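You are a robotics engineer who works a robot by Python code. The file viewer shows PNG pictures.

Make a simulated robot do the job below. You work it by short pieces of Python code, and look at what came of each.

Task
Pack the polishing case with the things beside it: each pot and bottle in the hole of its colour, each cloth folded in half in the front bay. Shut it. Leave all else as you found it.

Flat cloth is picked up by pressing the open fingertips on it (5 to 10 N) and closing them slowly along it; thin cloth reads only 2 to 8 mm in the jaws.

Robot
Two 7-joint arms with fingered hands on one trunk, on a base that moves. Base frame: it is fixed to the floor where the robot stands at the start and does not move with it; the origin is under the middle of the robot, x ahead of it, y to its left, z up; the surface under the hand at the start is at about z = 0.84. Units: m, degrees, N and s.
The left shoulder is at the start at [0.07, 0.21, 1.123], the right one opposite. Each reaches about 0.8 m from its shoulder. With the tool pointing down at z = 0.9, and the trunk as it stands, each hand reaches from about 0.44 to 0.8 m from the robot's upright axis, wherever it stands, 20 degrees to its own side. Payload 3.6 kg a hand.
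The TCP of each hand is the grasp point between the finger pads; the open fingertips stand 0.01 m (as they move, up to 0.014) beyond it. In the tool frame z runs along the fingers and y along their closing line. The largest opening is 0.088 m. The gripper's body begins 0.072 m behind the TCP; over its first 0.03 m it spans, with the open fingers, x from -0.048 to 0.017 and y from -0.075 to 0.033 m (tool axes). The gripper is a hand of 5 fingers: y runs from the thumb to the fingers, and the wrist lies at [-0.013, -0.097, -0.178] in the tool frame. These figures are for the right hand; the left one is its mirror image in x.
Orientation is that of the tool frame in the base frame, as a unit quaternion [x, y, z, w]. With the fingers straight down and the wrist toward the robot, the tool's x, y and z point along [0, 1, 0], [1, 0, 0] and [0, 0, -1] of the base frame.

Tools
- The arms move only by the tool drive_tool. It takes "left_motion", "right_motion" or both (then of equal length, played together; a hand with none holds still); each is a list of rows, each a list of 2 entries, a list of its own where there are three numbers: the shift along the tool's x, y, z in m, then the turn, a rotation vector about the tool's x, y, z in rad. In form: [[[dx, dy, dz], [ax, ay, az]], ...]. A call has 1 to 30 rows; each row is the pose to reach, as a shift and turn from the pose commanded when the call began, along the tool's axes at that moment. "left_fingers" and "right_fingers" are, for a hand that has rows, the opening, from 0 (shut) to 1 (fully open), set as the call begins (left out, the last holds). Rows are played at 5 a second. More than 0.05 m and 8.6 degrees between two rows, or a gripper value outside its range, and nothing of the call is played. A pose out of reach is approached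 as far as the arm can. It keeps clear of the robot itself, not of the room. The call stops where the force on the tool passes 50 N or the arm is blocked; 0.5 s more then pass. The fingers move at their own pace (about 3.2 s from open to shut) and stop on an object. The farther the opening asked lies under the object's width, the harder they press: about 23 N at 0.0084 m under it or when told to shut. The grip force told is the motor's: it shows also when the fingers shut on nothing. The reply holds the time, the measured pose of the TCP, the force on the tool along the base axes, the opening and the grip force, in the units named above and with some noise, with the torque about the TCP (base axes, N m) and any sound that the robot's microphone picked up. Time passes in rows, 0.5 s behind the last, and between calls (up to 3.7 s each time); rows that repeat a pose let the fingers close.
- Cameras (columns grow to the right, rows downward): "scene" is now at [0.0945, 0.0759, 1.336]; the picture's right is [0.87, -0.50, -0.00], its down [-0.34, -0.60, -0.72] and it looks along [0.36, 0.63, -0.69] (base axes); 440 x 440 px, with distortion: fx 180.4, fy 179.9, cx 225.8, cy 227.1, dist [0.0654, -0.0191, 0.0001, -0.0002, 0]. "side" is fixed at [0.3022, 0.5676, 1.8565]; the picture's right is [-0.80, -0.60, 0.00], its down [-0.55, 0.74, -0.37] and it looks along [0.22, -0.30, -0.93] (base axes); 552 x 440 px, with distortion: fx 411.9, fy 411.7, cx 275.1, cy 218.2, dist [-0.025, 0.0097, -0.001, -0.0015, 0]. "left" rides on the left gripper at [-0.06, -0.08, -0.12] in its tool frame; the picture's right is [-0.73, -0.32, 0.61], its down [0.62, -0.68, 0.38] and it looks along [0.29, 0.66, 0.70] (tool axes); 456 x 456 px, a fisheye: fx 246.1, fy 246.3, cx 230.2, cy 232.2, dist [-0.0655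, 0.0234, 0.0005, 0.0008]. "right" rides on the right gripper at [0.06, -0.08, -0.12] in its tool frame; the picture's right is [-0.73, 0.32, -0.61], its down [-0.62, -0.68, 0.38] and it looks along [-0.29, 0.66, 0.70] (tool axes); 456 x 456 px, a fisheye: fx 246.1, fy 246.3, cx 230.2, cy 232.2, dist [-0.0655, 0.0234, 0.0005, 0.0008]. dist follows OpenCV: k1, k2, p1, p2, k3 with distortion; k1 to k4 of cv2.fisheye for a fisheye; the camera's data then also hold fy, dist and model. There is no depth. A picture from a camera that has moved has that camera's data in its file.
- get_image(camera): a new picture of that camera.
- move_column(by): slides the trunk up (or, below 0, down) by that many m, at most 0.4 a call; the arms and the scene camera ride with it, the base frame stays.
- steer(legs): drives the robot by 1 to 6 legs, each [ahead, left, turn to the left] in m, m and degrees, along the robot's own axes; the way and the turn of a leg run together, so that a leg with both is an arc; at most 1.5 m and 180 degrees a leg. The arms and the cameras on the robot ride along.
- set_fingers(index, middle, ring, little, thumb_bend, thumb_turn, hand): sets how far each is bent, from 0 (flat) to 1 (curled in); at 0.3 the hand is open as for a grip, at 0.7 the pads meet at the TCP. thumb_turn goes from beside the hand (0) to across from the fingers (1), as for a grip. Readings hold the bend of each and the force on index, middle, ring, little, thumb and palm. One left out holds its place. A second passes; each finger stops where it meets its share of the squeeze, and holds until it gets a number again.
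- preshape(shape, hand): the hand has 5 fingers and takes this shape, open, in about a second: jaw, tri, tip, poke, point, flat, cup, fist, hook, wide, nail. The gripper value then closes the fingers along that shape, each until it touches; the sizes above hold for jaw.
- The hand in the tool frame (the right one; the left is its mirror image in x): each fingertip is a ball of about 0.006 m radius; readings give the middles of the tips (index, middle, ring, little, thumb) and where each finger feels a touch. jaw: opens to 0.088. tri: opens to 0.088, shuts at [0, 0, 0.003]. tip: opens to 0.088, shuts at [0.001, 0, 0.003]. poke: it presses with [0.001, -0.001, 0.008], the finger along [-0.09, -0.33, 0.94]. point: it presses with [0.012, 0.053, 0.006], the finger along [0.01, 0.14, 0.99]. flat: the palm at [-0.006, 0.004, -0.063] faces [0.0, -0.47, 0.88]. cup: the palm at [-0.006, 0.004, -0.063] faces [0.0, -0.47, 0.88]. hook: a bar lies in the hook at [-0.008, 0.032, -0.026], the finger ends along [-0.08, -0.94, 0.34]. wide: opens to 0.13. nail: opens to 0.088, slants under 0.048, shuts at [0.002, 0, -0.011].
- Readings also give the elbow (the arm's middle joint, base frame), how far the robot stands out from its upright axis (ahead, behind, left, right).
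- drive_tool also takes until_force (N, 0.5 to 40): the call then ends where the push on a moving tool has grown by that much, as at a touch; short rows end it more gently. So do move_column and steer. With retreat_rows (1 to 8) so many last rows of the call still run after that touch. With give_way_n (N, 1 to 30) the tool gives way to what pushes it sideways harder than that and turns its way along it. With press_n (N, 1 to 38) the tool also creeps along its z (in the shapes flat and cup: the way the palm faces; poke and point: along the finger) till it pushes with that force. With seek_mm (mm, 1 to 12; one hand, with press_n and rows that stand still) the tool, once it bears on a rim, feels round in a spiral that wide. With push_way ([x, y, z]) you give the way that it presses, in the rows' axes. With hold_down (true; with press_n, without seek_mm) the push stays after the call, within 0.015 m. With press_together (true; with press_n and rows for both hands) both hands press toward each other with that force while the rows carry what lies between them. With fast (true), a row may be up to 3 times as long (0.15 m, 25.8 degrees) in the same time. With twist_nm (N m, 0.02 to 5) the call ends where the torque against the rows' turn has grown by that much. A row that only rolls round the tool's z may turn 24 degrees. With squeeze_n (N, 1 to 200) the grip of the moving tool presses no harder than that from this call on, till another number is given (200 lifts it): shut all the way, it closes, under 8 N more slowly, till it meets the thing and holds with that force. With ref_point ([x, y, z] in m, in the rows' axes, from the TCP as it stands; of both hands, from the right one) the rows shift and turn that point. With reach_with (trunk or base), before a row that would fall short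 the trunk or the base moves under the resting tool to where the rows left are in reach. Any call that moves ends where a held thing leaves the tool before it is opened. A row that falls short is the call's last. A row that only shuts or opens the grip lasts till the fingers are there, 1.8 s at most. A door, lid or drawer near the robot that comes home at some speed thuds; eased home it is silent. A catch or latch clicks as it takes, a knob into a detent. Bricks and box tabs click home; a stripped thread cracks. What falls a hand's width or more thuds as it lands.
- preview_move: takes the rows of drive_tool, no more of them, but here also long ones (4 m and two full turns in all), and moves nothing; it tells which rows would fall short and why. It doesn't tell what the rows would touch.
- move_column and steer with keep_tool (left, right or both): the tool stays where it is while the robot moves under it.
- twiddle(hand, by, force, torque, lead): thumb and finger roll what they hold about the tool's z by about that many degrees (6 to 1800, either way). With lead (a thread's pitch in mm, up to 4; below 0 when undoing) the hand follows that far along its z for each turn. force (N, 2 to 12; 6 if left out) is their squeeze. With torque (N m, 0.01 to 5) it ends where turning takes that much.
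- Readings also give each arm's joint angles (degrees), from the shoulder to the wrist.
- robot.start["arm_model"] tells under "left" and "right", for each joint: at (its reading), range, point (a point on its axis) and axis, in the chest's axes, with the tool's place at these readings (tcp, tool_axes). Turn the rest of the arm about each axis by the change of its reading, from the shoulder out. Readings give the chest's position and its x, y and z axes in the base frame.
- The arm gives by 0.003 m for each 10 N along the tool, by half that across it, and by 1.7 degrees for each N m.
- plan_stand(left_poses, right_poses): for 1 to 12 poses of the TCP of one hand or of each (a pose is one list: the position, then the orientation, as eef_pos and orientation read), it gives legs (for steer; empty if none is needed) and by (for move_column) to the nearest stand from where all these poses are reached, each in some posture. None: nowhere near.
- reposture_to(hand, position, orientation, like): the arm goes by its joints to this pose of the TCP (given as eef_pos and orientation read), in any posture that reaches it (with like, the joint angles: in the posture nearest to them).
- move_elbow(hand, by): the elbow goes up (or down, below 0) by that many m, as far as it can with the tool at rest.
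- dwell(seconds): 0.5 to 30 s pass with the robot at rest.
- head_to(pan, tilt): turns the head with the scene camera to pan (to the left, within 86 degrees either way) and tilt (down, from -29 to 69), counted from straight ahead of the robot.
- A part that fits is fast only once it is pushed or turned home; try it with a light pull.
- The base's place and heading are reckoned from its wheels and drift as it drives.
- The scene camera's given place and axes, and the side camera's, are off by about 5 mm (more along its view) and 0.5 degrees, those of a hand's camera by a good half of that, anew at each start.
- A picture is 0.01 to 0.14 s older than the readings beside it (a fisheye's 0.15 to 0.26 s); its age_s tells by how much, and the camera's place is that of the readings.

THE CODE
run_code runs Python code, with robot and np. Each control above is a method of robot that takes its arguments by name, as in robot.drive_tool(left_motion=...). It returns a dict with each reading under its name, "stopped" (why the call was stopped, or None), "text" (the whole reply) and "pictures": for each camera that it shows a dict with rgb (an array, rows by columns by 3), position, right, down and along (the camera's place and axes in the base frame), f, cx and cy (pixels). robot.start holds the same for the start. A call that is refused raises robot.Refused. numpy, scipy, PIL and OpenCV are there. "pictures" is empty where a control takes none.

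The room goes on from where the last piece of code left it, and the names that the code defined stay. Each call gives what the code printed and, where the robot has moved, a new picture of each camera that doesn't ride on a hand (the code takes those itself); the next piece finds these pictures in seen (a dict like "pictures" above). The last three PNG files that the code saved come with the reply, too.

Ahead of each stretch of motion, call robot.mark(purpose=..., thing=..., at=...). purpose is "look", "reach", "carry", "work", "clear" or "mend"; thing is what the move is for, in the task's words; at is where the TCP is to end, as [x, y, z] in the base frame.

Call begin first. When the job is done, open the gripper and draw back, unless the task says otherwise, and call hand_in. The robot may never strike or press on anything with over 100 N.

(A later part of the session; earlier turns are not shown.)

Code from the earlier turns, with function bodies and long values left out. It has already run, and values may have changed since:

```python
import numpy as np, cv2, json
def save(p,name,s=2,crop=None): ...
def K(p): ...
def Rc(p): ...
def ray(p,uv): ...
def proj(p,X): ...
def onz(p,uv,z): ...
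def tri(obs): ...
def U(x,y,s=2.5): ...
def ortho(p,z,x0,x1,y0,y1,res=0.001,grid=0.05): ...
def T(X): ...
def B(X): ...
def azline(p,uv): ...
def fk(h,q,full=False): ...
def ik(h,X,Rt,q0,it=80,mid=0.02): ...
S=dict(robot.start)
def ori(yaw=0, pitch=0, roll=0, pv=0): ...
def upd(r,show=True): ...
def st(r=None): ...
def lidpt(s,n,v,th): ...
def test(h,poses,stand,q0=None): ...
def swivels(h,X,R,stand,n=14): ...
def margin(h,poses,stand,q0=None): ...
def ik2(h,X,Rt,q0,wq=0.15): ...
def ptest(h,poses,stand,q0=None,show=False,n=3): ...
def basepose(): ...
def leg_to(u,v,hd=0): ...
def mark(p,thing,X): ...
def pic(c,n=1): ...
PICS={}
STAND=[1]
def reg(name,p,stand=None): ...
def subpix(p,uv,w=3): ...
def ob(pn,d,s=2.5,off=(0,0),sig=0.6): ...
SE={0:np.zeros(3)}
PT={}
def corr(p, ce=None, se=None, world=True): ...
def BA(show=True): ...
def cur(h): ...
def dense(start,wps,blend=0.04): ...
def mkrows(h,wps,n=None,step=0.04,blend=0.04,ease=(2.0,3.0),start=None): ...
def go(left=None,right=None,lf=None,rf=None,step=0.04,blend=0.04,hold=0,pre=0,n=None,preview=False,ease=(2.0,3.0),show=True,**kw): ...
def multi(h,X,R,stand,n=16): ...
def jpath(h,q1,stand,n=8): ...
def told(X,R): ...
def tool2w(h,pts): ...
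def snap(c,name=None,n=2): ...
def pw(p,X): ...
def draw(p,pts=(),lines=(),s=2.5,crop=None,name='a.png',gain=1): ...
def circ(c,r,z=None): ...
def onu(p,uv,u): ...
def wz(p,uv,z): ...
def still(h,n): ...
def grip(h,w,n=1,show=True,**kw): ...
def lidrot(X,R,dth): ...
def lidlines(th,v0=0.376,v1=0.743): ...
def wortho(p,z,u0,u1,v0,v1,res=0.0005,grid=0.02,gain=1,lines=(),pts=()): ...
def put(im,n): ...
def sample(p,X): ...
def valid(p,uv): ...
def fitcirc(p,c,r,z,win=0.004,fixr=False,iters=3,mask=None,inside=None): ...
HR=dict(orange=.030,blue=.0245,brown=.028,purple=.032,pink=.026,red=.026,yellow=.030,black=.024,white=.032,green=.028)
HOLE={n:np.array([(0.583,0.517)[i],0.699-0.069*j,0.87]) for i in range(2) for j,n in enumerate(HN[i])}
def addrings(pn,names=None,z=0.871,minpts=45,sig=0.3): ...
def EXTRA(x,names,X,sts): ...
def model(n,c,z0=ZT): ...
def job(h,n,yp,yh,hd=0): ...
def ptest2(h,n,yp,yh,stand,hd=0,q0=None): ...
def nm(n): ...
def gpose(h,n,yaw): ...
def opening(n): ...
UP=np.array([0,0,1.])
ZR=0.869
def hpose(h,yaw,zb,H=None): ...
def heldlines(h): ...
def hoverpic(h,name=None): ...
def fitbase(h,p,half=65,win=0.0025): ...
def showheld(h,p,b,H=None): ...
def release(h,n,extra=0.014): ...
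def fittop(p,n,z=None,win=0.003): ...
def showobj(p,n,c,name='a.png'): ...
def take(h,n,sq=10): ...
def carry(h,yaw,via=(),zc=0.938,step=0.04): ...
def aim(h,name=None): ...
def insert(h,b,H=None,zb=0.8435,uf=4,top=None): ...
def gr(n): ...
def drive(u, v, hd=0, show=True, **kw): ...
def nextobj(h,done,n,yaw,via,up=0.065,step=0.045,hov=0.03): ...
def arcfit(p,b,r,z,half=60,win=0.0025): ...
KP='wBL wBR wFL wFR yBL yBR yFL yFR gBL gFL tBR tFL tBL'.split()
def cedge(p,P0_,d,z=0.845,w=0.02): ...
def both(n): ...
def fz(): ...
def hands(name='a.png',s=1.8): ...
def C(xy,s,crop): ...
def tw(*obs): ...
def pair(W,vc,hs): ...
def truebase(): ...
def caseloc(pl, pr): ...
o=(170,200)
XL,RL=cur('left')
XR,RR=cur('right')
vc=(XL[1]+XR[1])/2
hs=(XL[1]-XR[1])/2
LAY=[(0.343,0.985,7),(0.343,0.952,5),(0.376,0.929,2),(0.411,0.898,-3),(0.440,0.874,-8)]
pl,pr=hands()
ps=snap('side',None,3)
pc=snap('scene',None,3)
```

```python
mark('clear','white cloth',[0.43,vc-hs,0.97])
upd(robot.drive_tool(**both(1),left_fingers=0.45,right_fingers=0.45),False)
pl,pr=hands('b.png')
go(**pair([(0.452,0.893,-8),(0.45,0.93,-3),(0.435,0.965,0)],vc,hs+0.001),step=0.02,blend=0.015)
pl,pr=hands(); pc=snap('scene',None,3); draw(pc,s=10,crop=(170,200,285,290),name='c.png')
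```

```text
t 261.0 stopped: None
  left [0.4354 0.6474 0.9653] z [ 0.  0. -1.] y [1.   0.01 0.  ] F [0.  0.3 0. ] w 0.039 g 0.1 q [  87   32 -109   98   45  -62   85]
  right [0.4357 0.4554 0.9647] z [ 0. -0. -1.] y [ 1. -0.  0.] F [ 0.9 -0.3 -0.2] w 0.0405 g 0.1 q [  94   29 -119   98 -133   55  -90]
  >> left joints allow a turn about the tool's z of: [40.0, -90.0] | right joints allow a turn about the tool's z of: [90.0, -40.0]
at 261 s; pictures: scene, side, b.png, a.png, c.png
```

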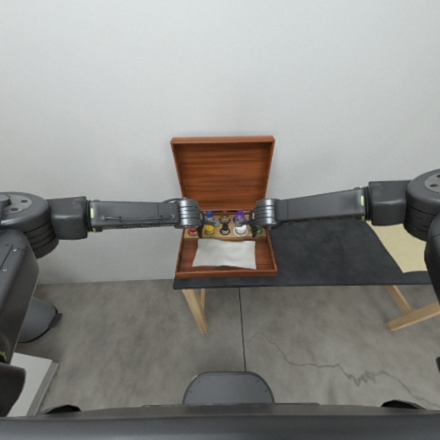

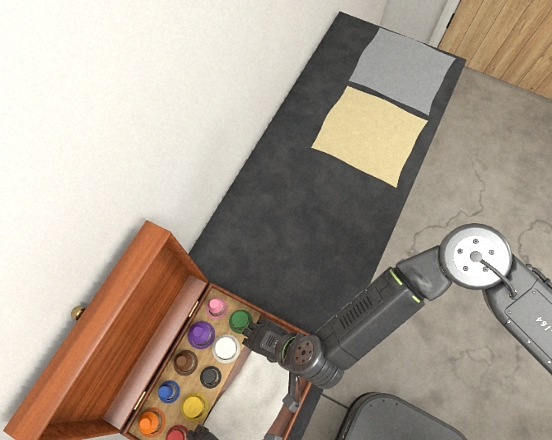

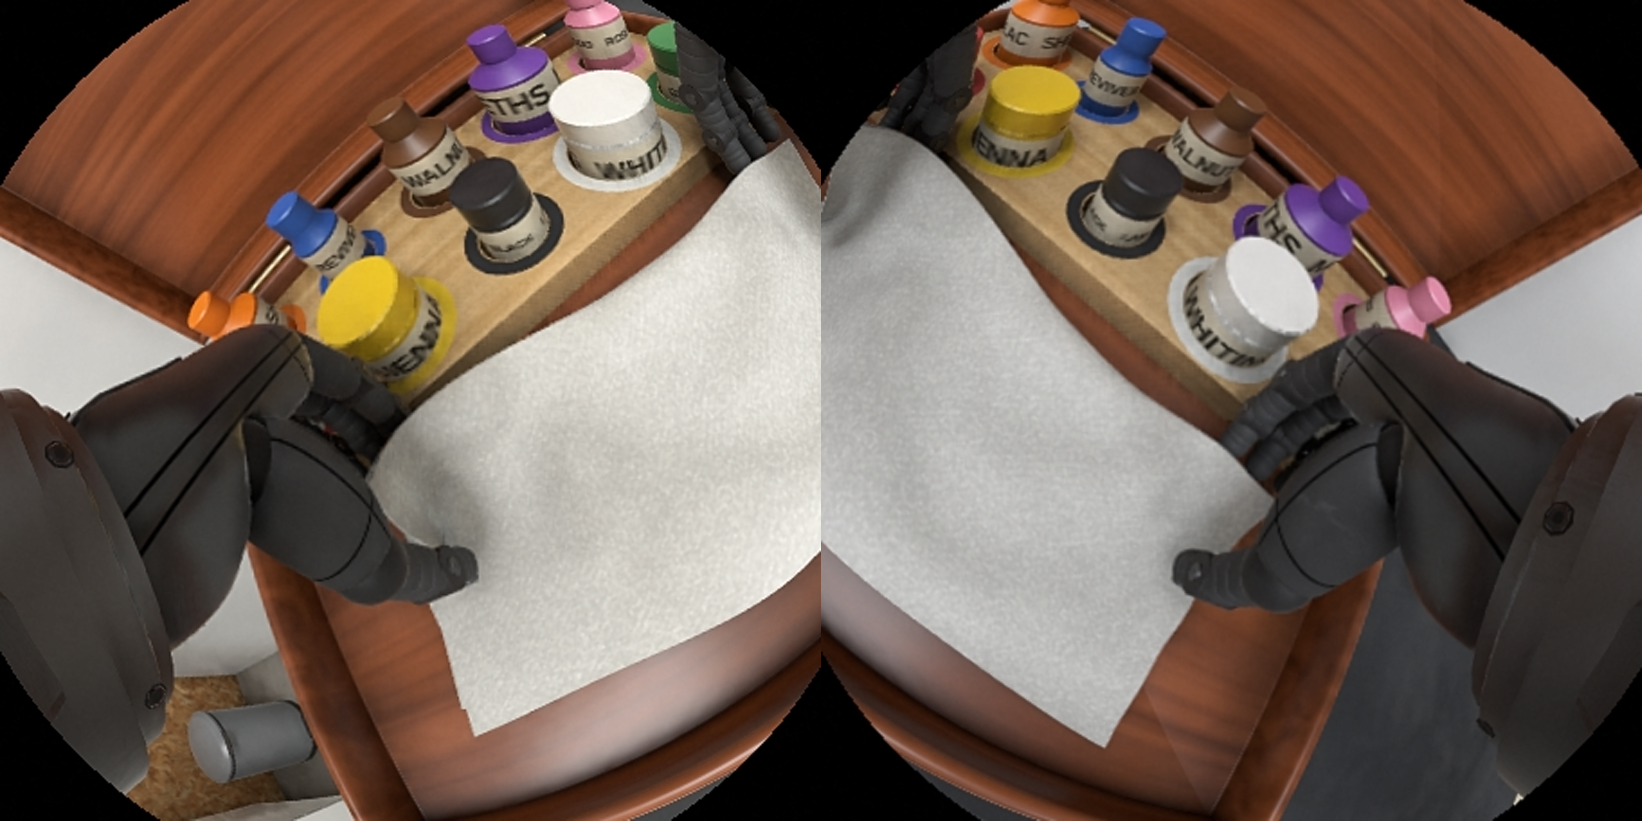

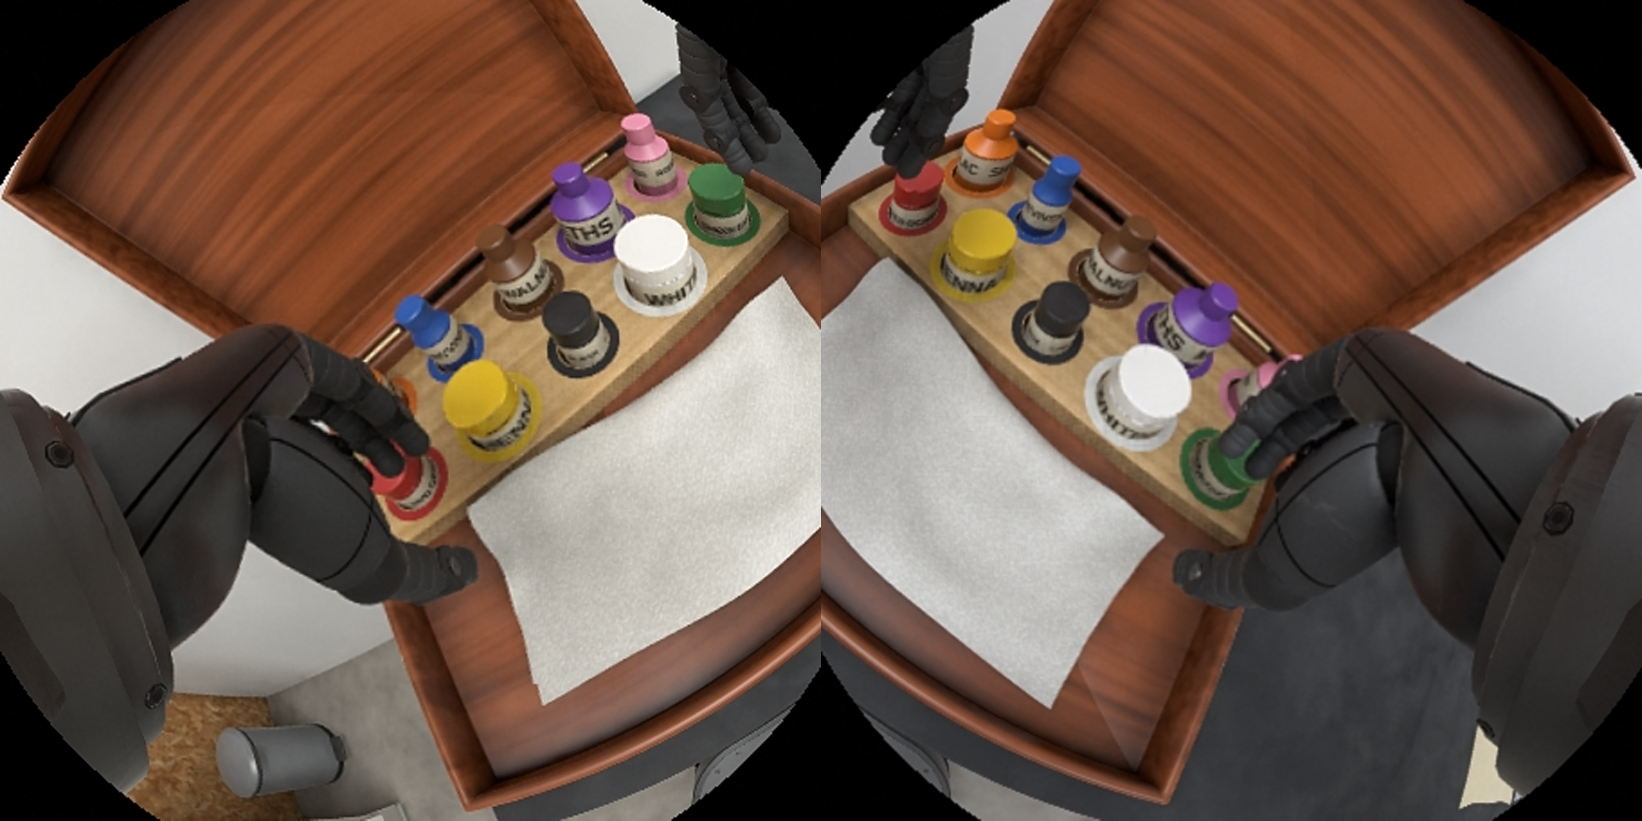

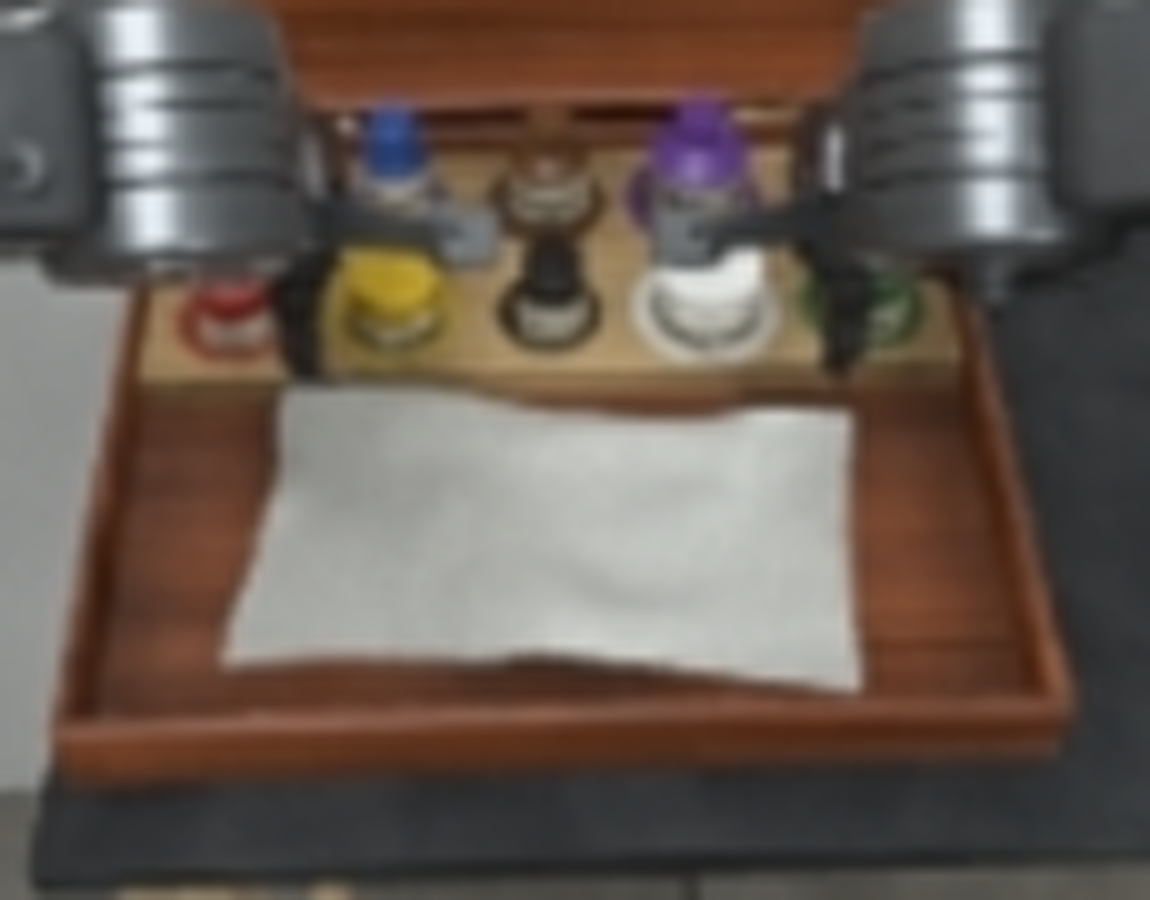

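```python
d=caseloc(pl,pr)
a=wortho(pl,0.854,0.30,0.50,0.38,0.75,res=0.00035); b=wortho(pr,0.854,0.30,0.50,0.38,0.75,res=0.00035); put(np.vstack([a,b]),'a.png')
print('fold L',tw((pl,U(468,509,1.8)),(pr,U(888-821,258,1.8))),'fold R',tw((pl,U(782,277,1.8)),(pr,U(1164-821,535,1.8))))
```

```text
rings 15 [-0.1 -0.8] [0.8 0.7]
fold L (array([0.4776, 0.672 , 0.8685]), [0.0002, 0.0002]) fold R (array([0.4596, 0.4314, 0.8648]), [0.0002, 0.0002])
at 261 s; pictures: a.png
```

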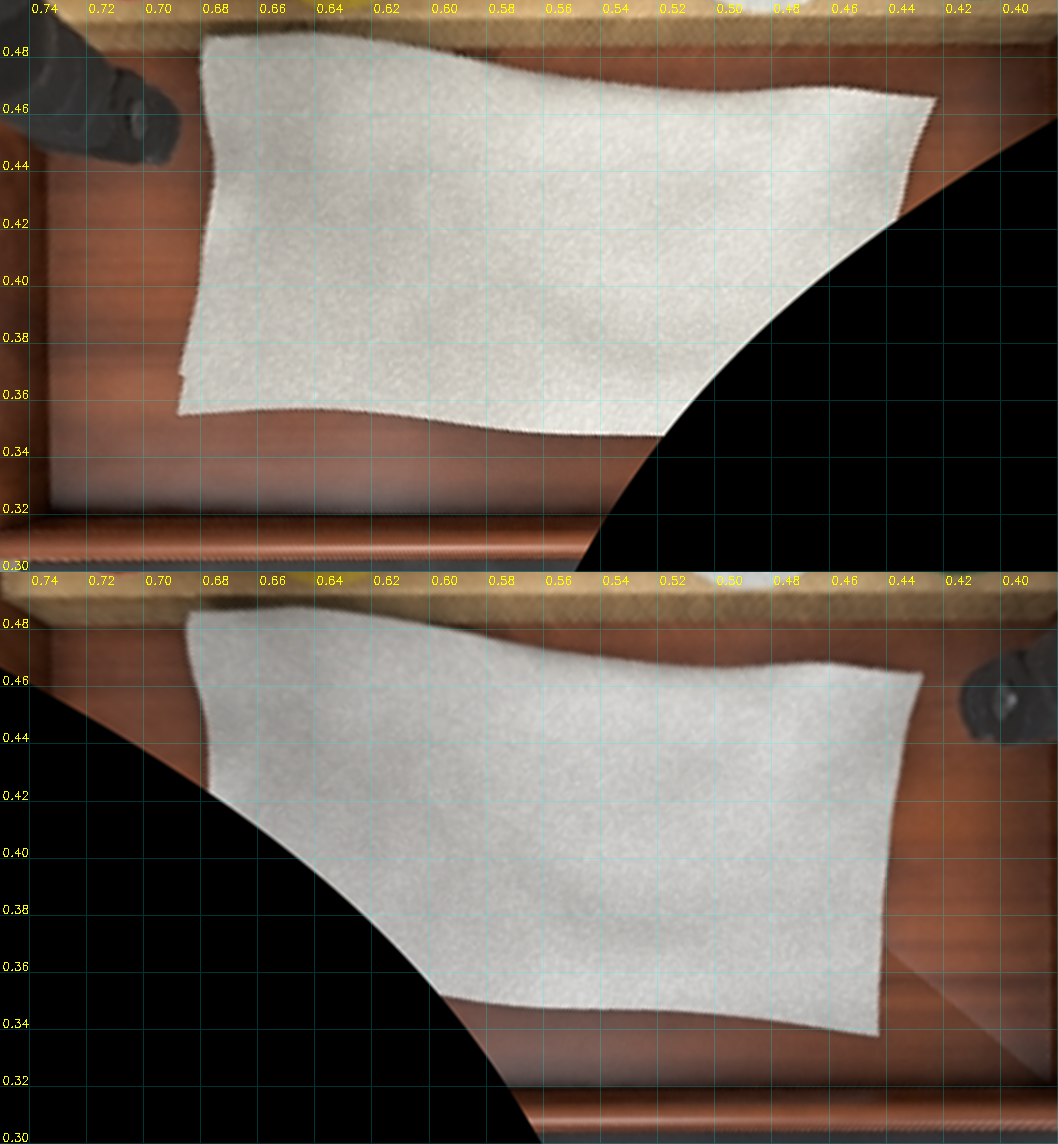

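```python
mark('reach','yellow cloth',[0.451,-0.219-0.093,0.85])
drive(-0.14,-0.219,0)
pl=snap('left','left22',3); pr=snap('right','right22',3)
a=wortho(pl,0.845,0.29,0.62,-0.39,-0.05,res=0.0005); b=wortho(pr,0.845,0.29,0.62,-0.39,-0.05,res=0.0005); put(np.hstack([a,b]),'a.png')
put(np.hstack([draw(pl,[T(PT[k]) for k in KP],s=1.8,name=None),draw(pr,[T(PT[k]) for k in KP],s=1.8,name=None)]),'b.png')
```

```text
t 265.5 stopped: None
  left [ 0.4484 -0.1085  0.9649] z [-0.  0. -1.] y [ 1.    0.03 -0.  ] F [0.1 0.5 0.3] w 0.039 g 0.0 q [  87   32 -109   98   45  -62   85]
  right [ 0.4544 -0.3005  0.9651] z [ 0. -0. -1.] y [1.   0.03 0.  ] F [ 1.  -0.2 -0.1] w 0.0405 g 0.0 q [  94   30 -119   98 -133   55  -90]
[-0.1232 -0.2205  1.2   ]
at 266 s; pictures: scene, side, a.png, b.png
```

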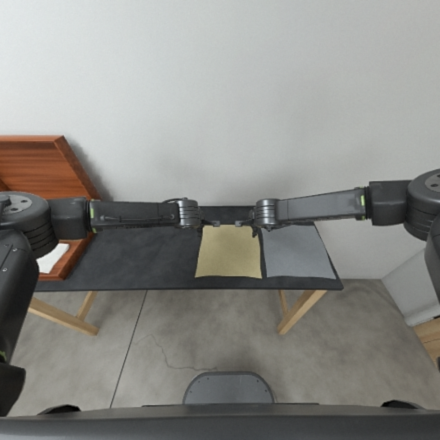

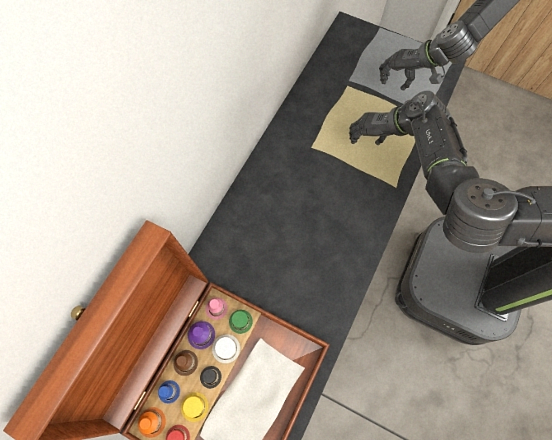

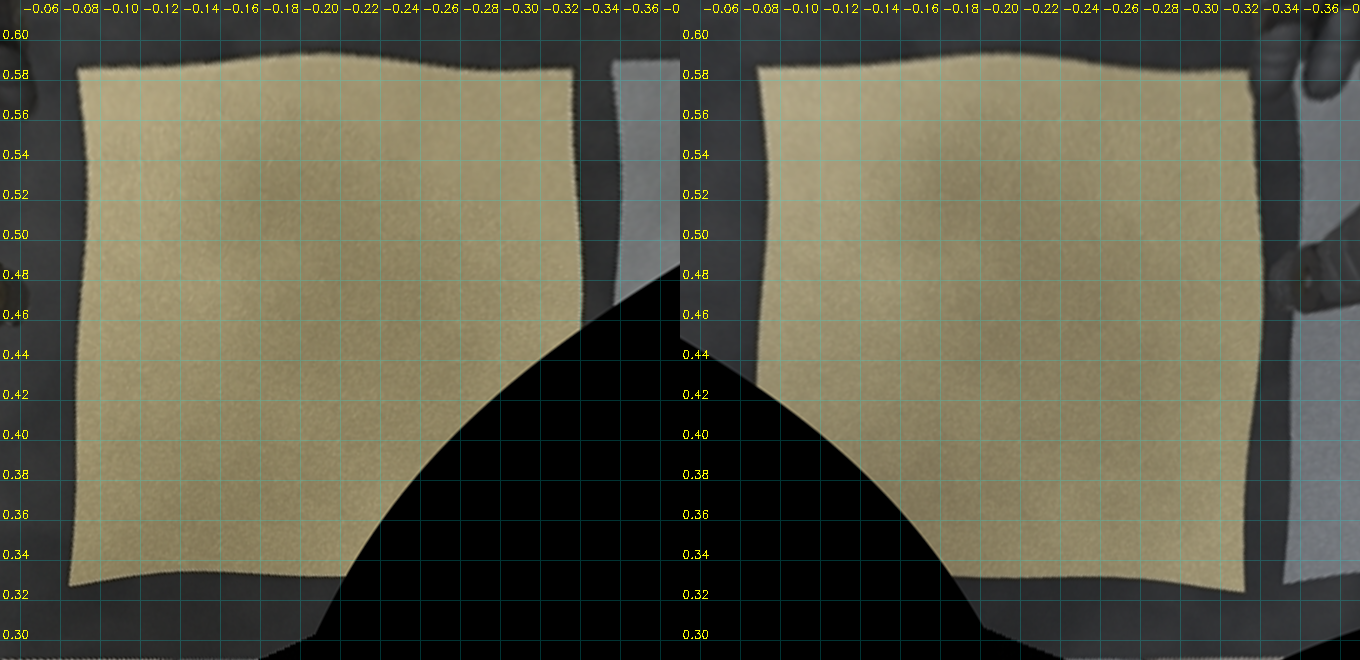

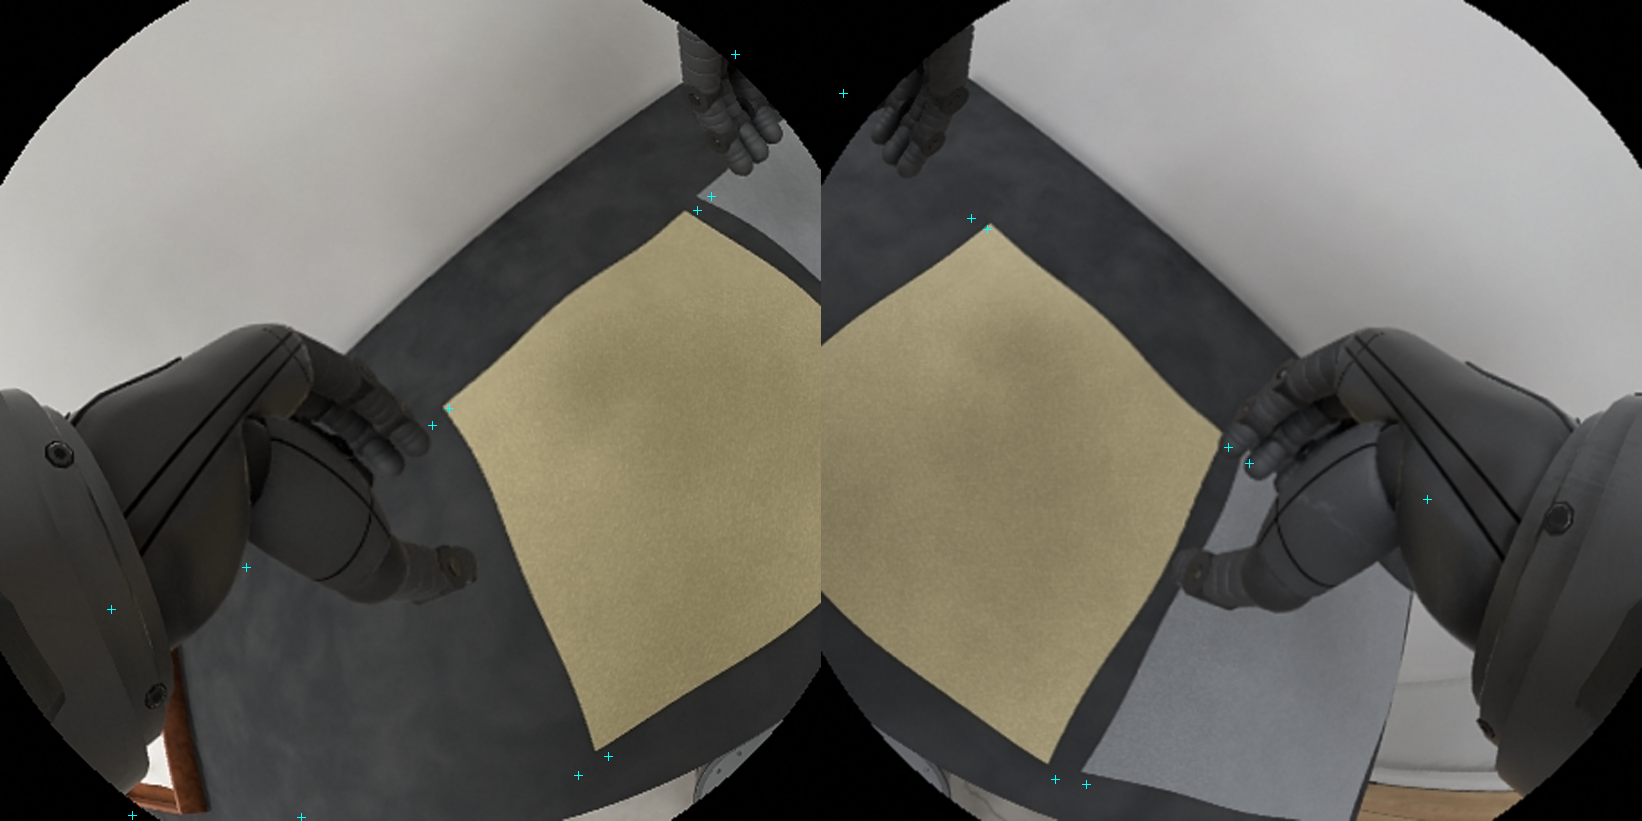

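```python
SE[STAND[0]][:2]-=B([0.0065,0.006,0])[:2]
PL,PR=np.array([0.451,-0.220+0.093,0.854]),np.array([0.448,-0.220-0.093,0.854])
mark('reach','yellow cloth',PR-UP*0.004)
go(left=[(PL+UP*0.04,ori(0)),(PL,ori(0))],right=[(PR+UP*0.04,ori(0)),(PR,ori(0))],lf=1,rf=1,step=0.018,ease=(2,4),show=False)
print(fz(),S['left_gripper_width'])
mark('work','yellow cloth',PR-UP*0.004)
upd(robot.drive_tool(**both(6),press_n=6.5),False); print(fz())
if min(fz()[0])<4.5: upd(robot.drive_tool(**both(3),press_n=6.5),False); print(fz())
upd(robot.drive_tool(**both(16),press_n=6.5,left_fingers=0.22,right_fingers=0.22,squeeze_n=7.5))
for h in('left','right'): print(S[h+'_fingertips'])
pl,pr=hands(); ps=snap('side',None,3); put(wortho(ps,0.845,0.29,0.62,-0.39,-0.05,res=0.0005),'b.png')
```

```text
([0.5, 0.8], [0.8544, 0.8542]) 0.0813
([5.8, 6.8], [0.8488, 0.8489])
t 273.3 stopped: stopped in row 11 (left hand): the held thing left the tool; the commanded pose is now the measured one
  left [ 0.4523 -0.128   0.8497] z [ 0.01  0.   -1.  ] y [ 1.   -0.    0.01] F [1.  0.6 1.6] w 0.0192 g 7.7 q [  73   24 -111   81   33  -51   88]
  right [ 0.4495 -0.3128  0.8507] z [ 0.01  0.   -1.  ] y [1.   0.   0.01] F [-0.1  0.   1.3] w 0.015 g 6.7 q [  79   25 -120   84 -146   49  -83]
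  >> left joints allow a turn about the tool's z of: [40.0, -80.0] | right joints allow a turn about the tool's z of: [90.0, -40.0] | stopped in row 11 (left hand): the held thing left the tool; the commanded pose is now the measured one
[[-0.0045, 0.0071, 0.0021], [0.0093, 0.0257, 0.0027], [0.0229, 0.0146, 0.0017], [0.0363, 0.0159, -0.01], [-0.0015, -0.0058, -0.0005]]
[[0.0048, 0.0041, 0.0021], [-0.0089, 0.0158, 0.0026], [-0.0229, 0.0082, 0.0004], [-0.0356, 0.0087, -0.0099], [0.0013, -0.0097, 0.0012]]
at 273 s; pictures: scene, side, a.png, b.png
```

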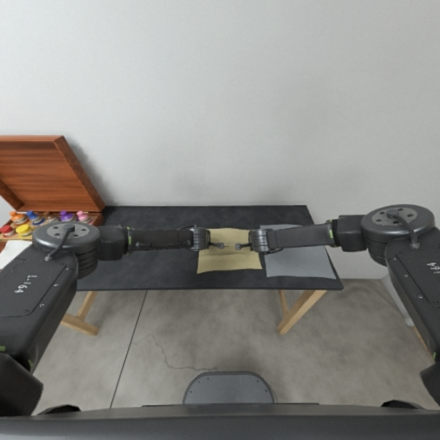

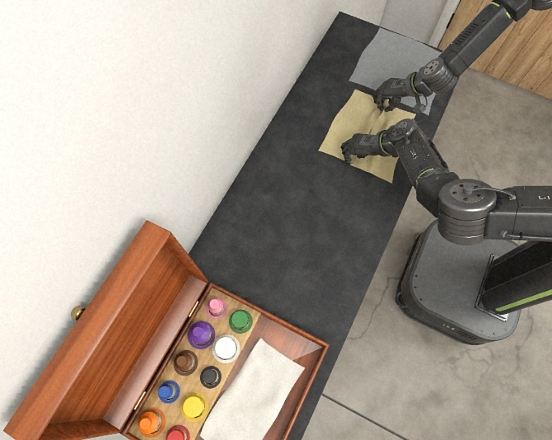

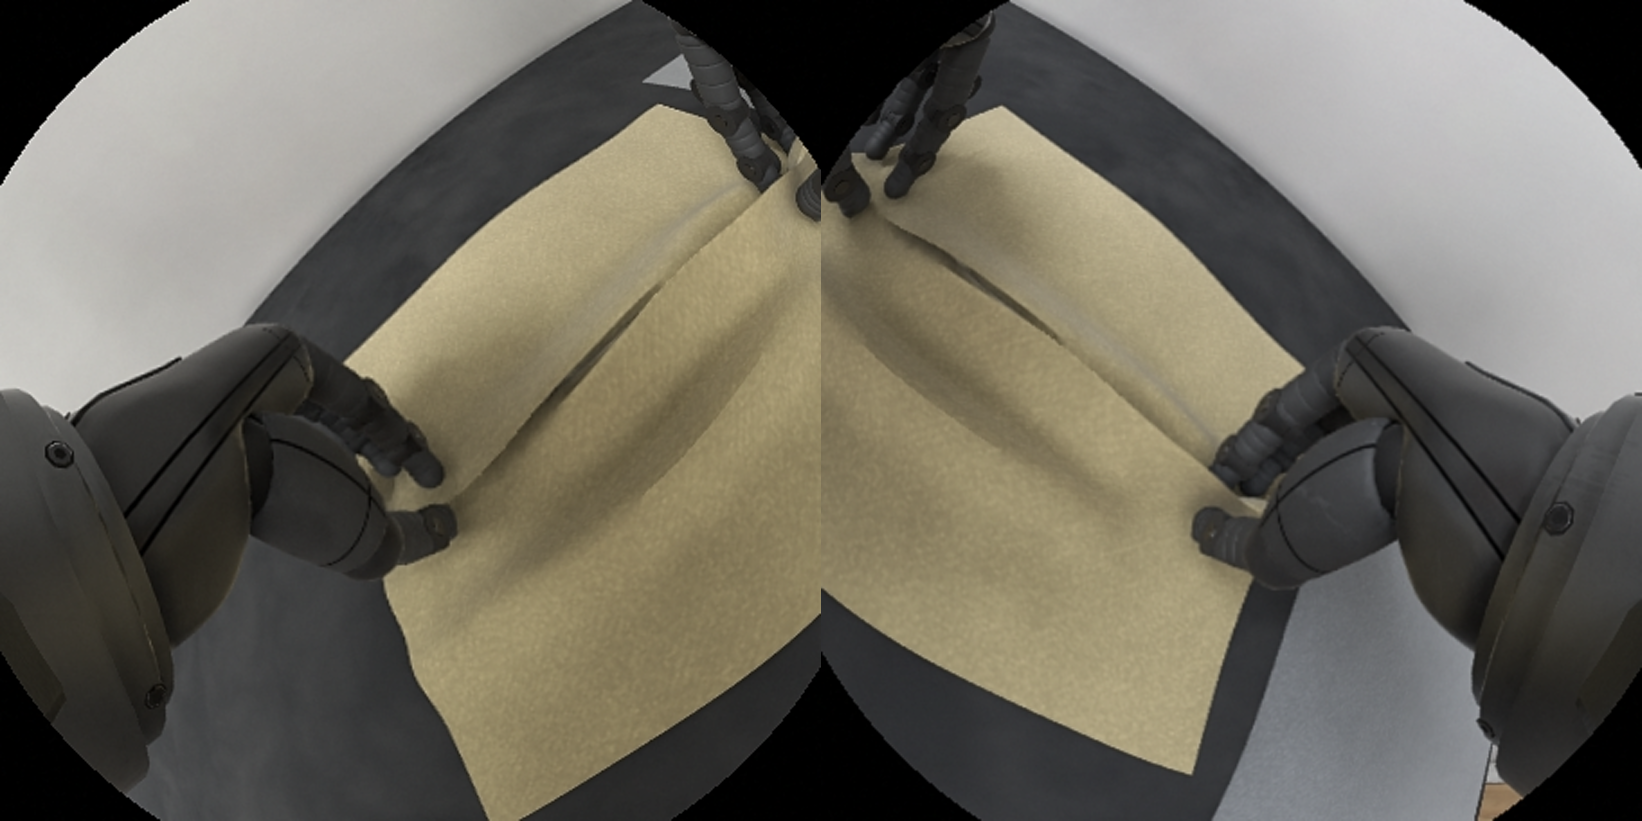

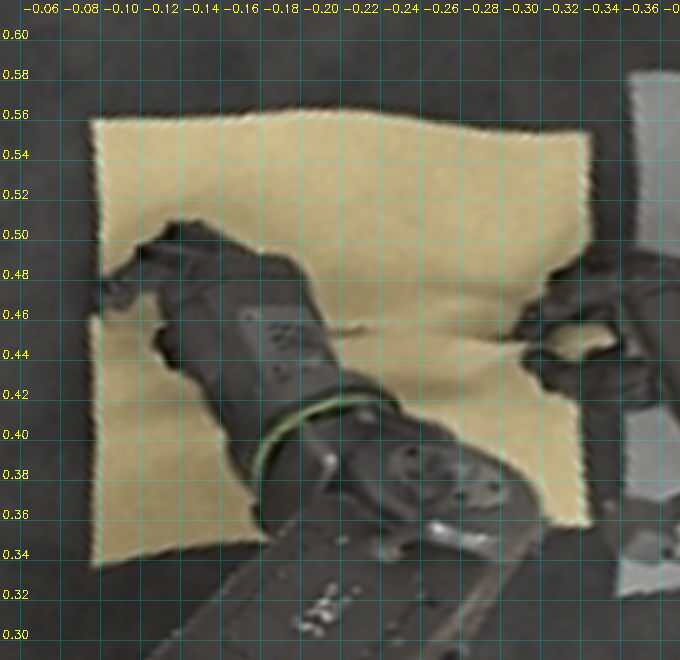

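```python
pl=snap('left',None,3); pr=snap('right',None,3)
put(np.hstack([draw(pl,s=5,crop=(170,190,330,370),name=None,gain=1.3),draw(pr,s=5,crop=(126,190,286,370),name=None,gain=1.3)]),'a.png')
put(np.hstack([draw(pr,s=7,crop=(0,50,110,170),name=None,gain=1.3),draw(pl,s=7,crop=(346,50,456,170),name=None,gain=1.3)]),'b.png')
```

```text
at 273 s; pictures: a.png, b.png
```

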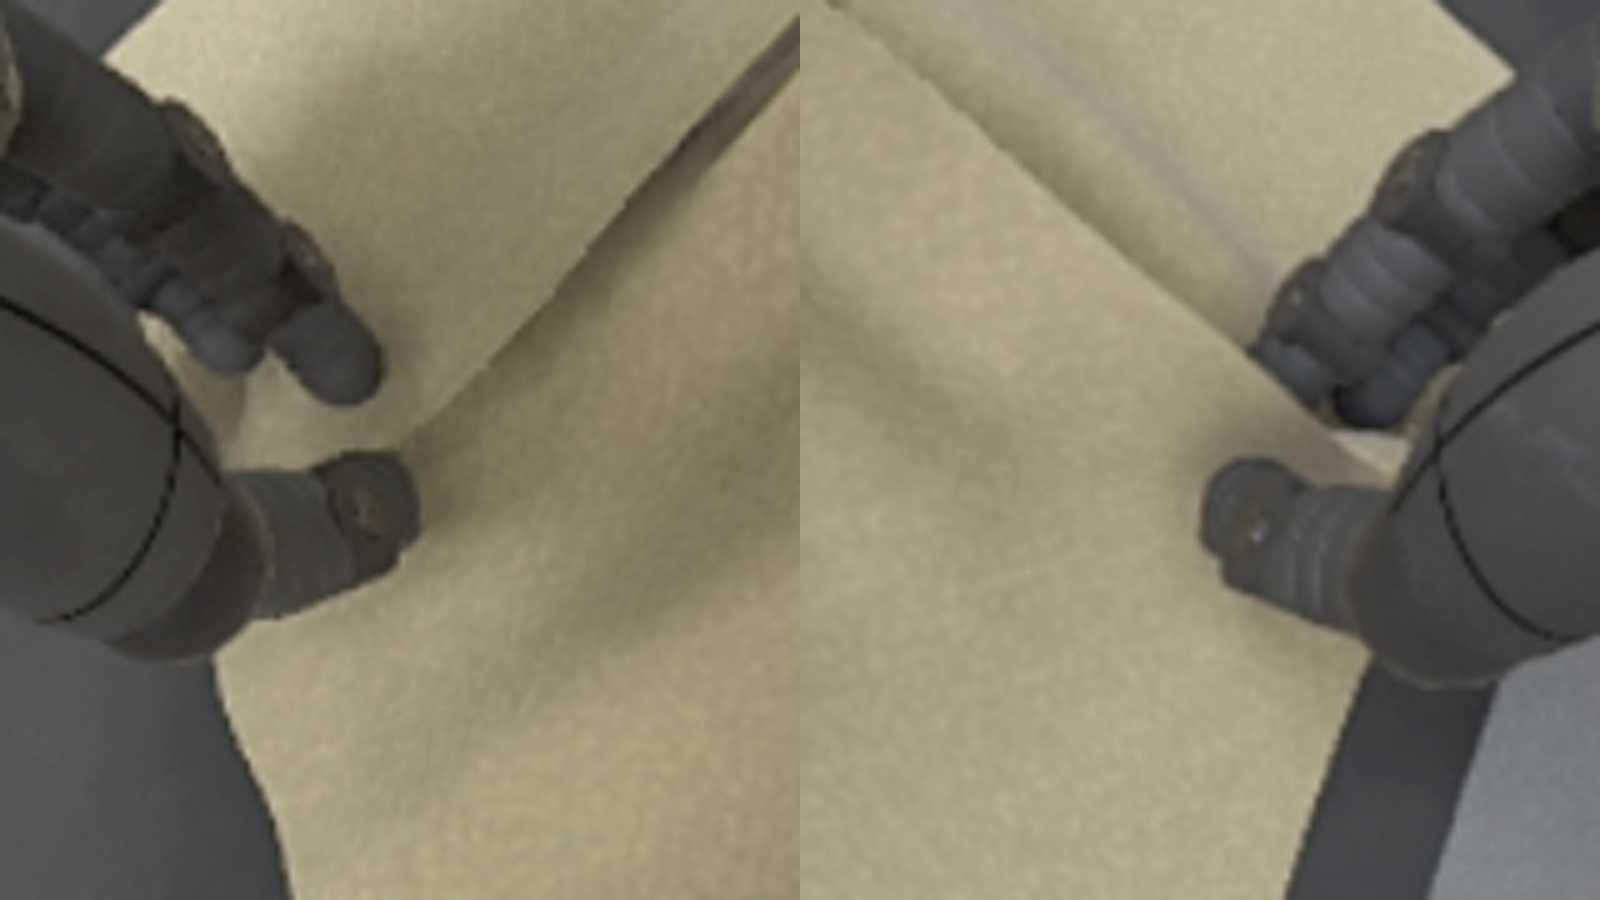

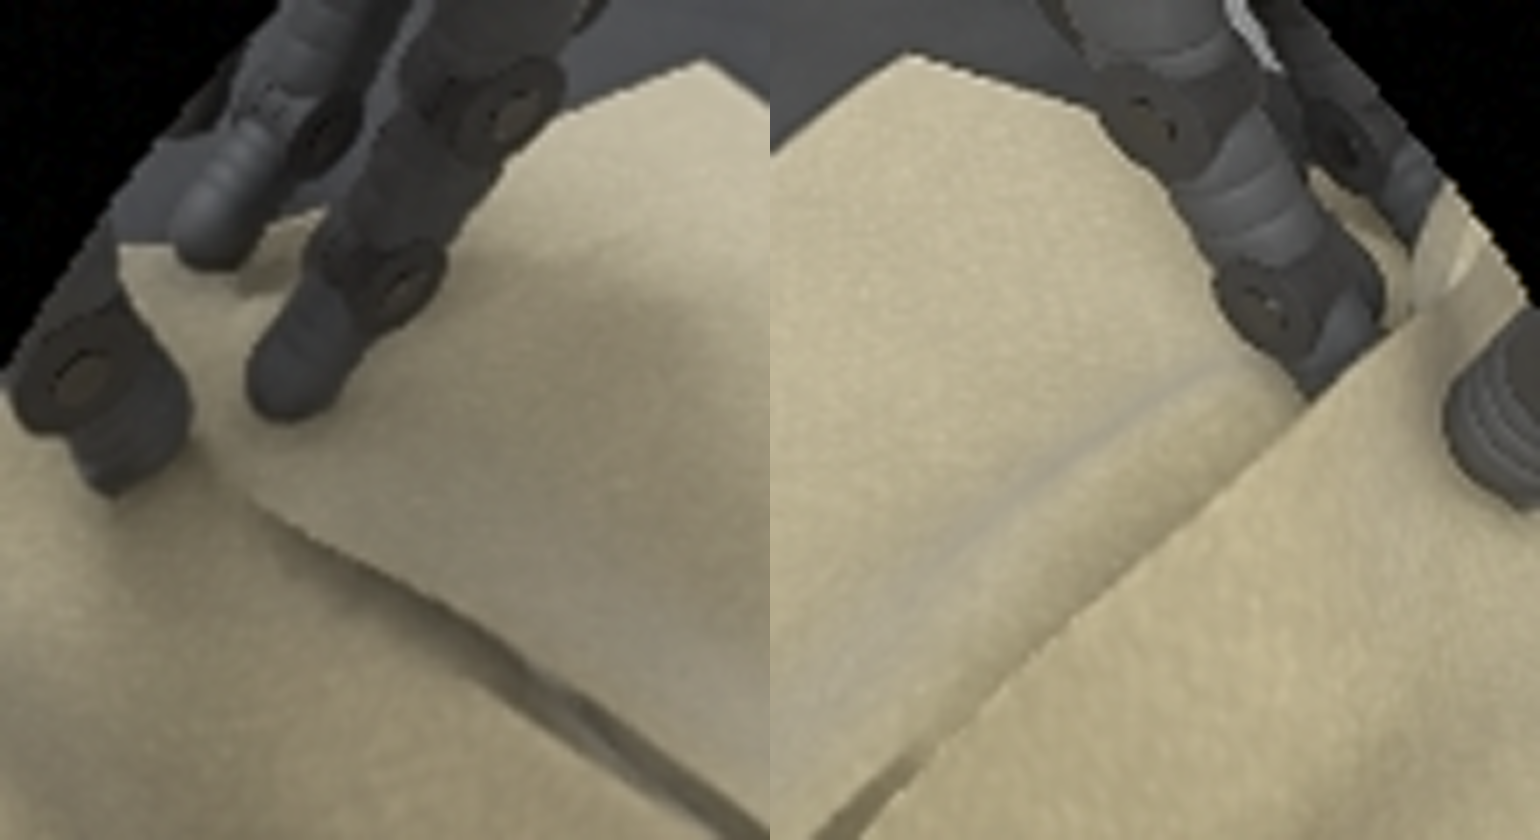

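```python
XL,RL=cur('left'); XR,RR=cur('right')
PL,PR=np.array([0.4495,XL[1],0.853]),np.array([0.4555,XR[1],0.853])
mark('mend','yellow cloth',PR)
go(left=[(XL+UP*0.012,RL)],right=[(XR+UP*0.012,RR)],n=2,lf=0.3,rf=0.3,ease=(1,1),show=False)
go(left=[(PL,ori(0))],right=[(PR,ori(0))],n=3,pre=4,lf=0.7,rf=0.52,ease=(1,1),show=False); print(fz(),S['stopped'],S['left_gripper_width'])
mark('work','yellow cloth',PR)
upd(robot.drive_tool(**both(6),press_n=7.5),False); print(fz())
pl,pr=hands('b.png')
```

```text
([0.7, 0.7], [0.8528, 0.8531]) None 0.0609
([7.1, 9.0], [0.8492, 0.8502])
at 278 s; pictures: scene, side, b.png
```

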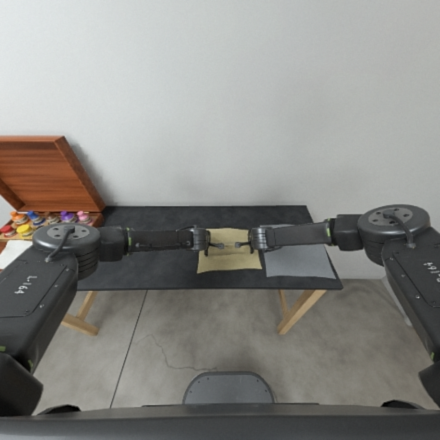

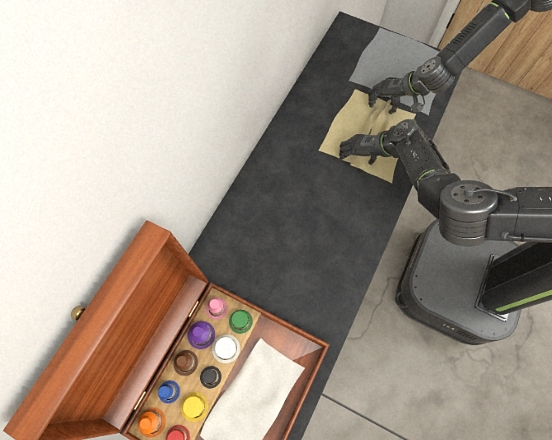

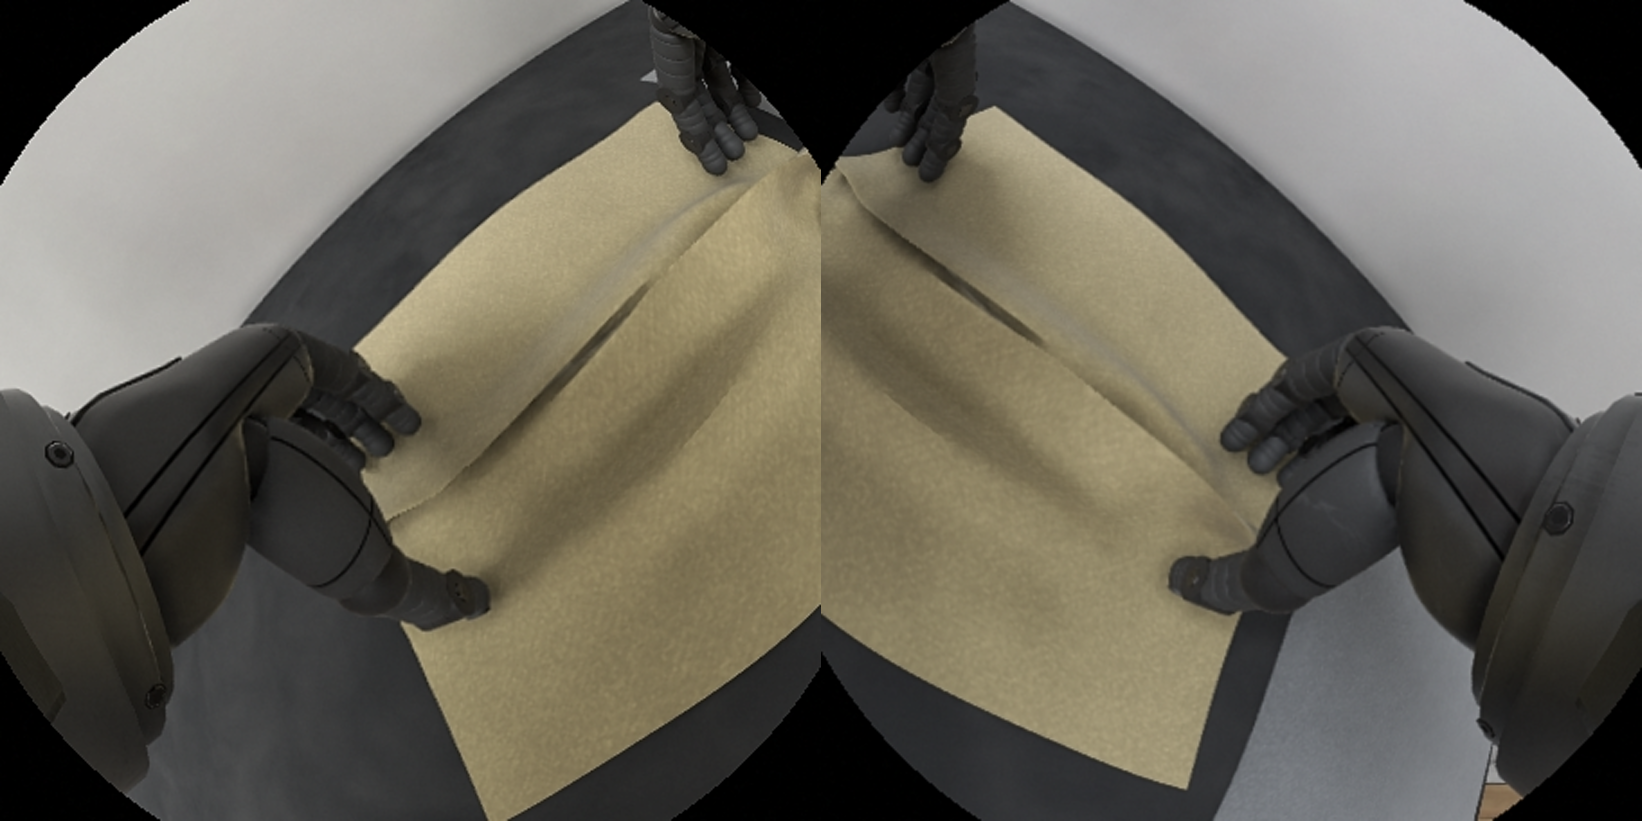

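```python
upd(robot.drive_tool(**both(12),press_n=7.5,left_fingers=0,right_fingers=0,squeeze_n=25))
for h in('left','right'): print(S[h+'_fingertips'])
pl,pr=hands(); ps=snap('side',None,3); put(wortho(ps,0.845,0.29,0.62,-0.39,-0.05,res=0.0005),'b.png')
put(np.hstack([draw(pr,s=7,crop=(0,50,110,170),name=None,gain=1.3),draw(pl,s=7,crop=(346,50,456,170),name=None,gain=1.3)]),'c.png')
```

```text
t 283.6 stopped: None
  left [ 0.4491 -0.1269  0.8498] z [ 0.01 -0.   -1.  ] y [ 1.   -0.    0.01] F [-2.8  2.4  8.3] w 0.0138 g 22.9 q [  73   24 -110   81   33  -51   87]
  right [ 0.4557 -0.3124  0.8504] z [ 0.01 -0.   -1.  ] y [1.   0.   0.01] F [ 2.8 -0.7  7.3] w 0.0087 g 22.8 q [  79   24 -120   82 -144   47  -85]
  >> left joints allow a turn about the tool's z of: [40.0, -80.0] | right joints allow a turn about the tool's z of: [90.0, -40.0]
[[-0.0064, 0.0155, 0.0029], [0.0097, 0.0161, 0.0018], [0.0235, 0.0117, 0.0013], [0.0353, 0.0119, -0.0097], [-0.0032, 0.0051, -0.0024]]
[[0.0049, 0.0119, 0.002], [-0.0084, 0.0098, 0.0029], [-0.0228, 0.006, -0.001], [-0.0361, 0.0083, -0.0097], [0.0023, 0.0004, -0.0016]]
at 284 s; pictures: scene, side, a.png, b.png, c.png
```

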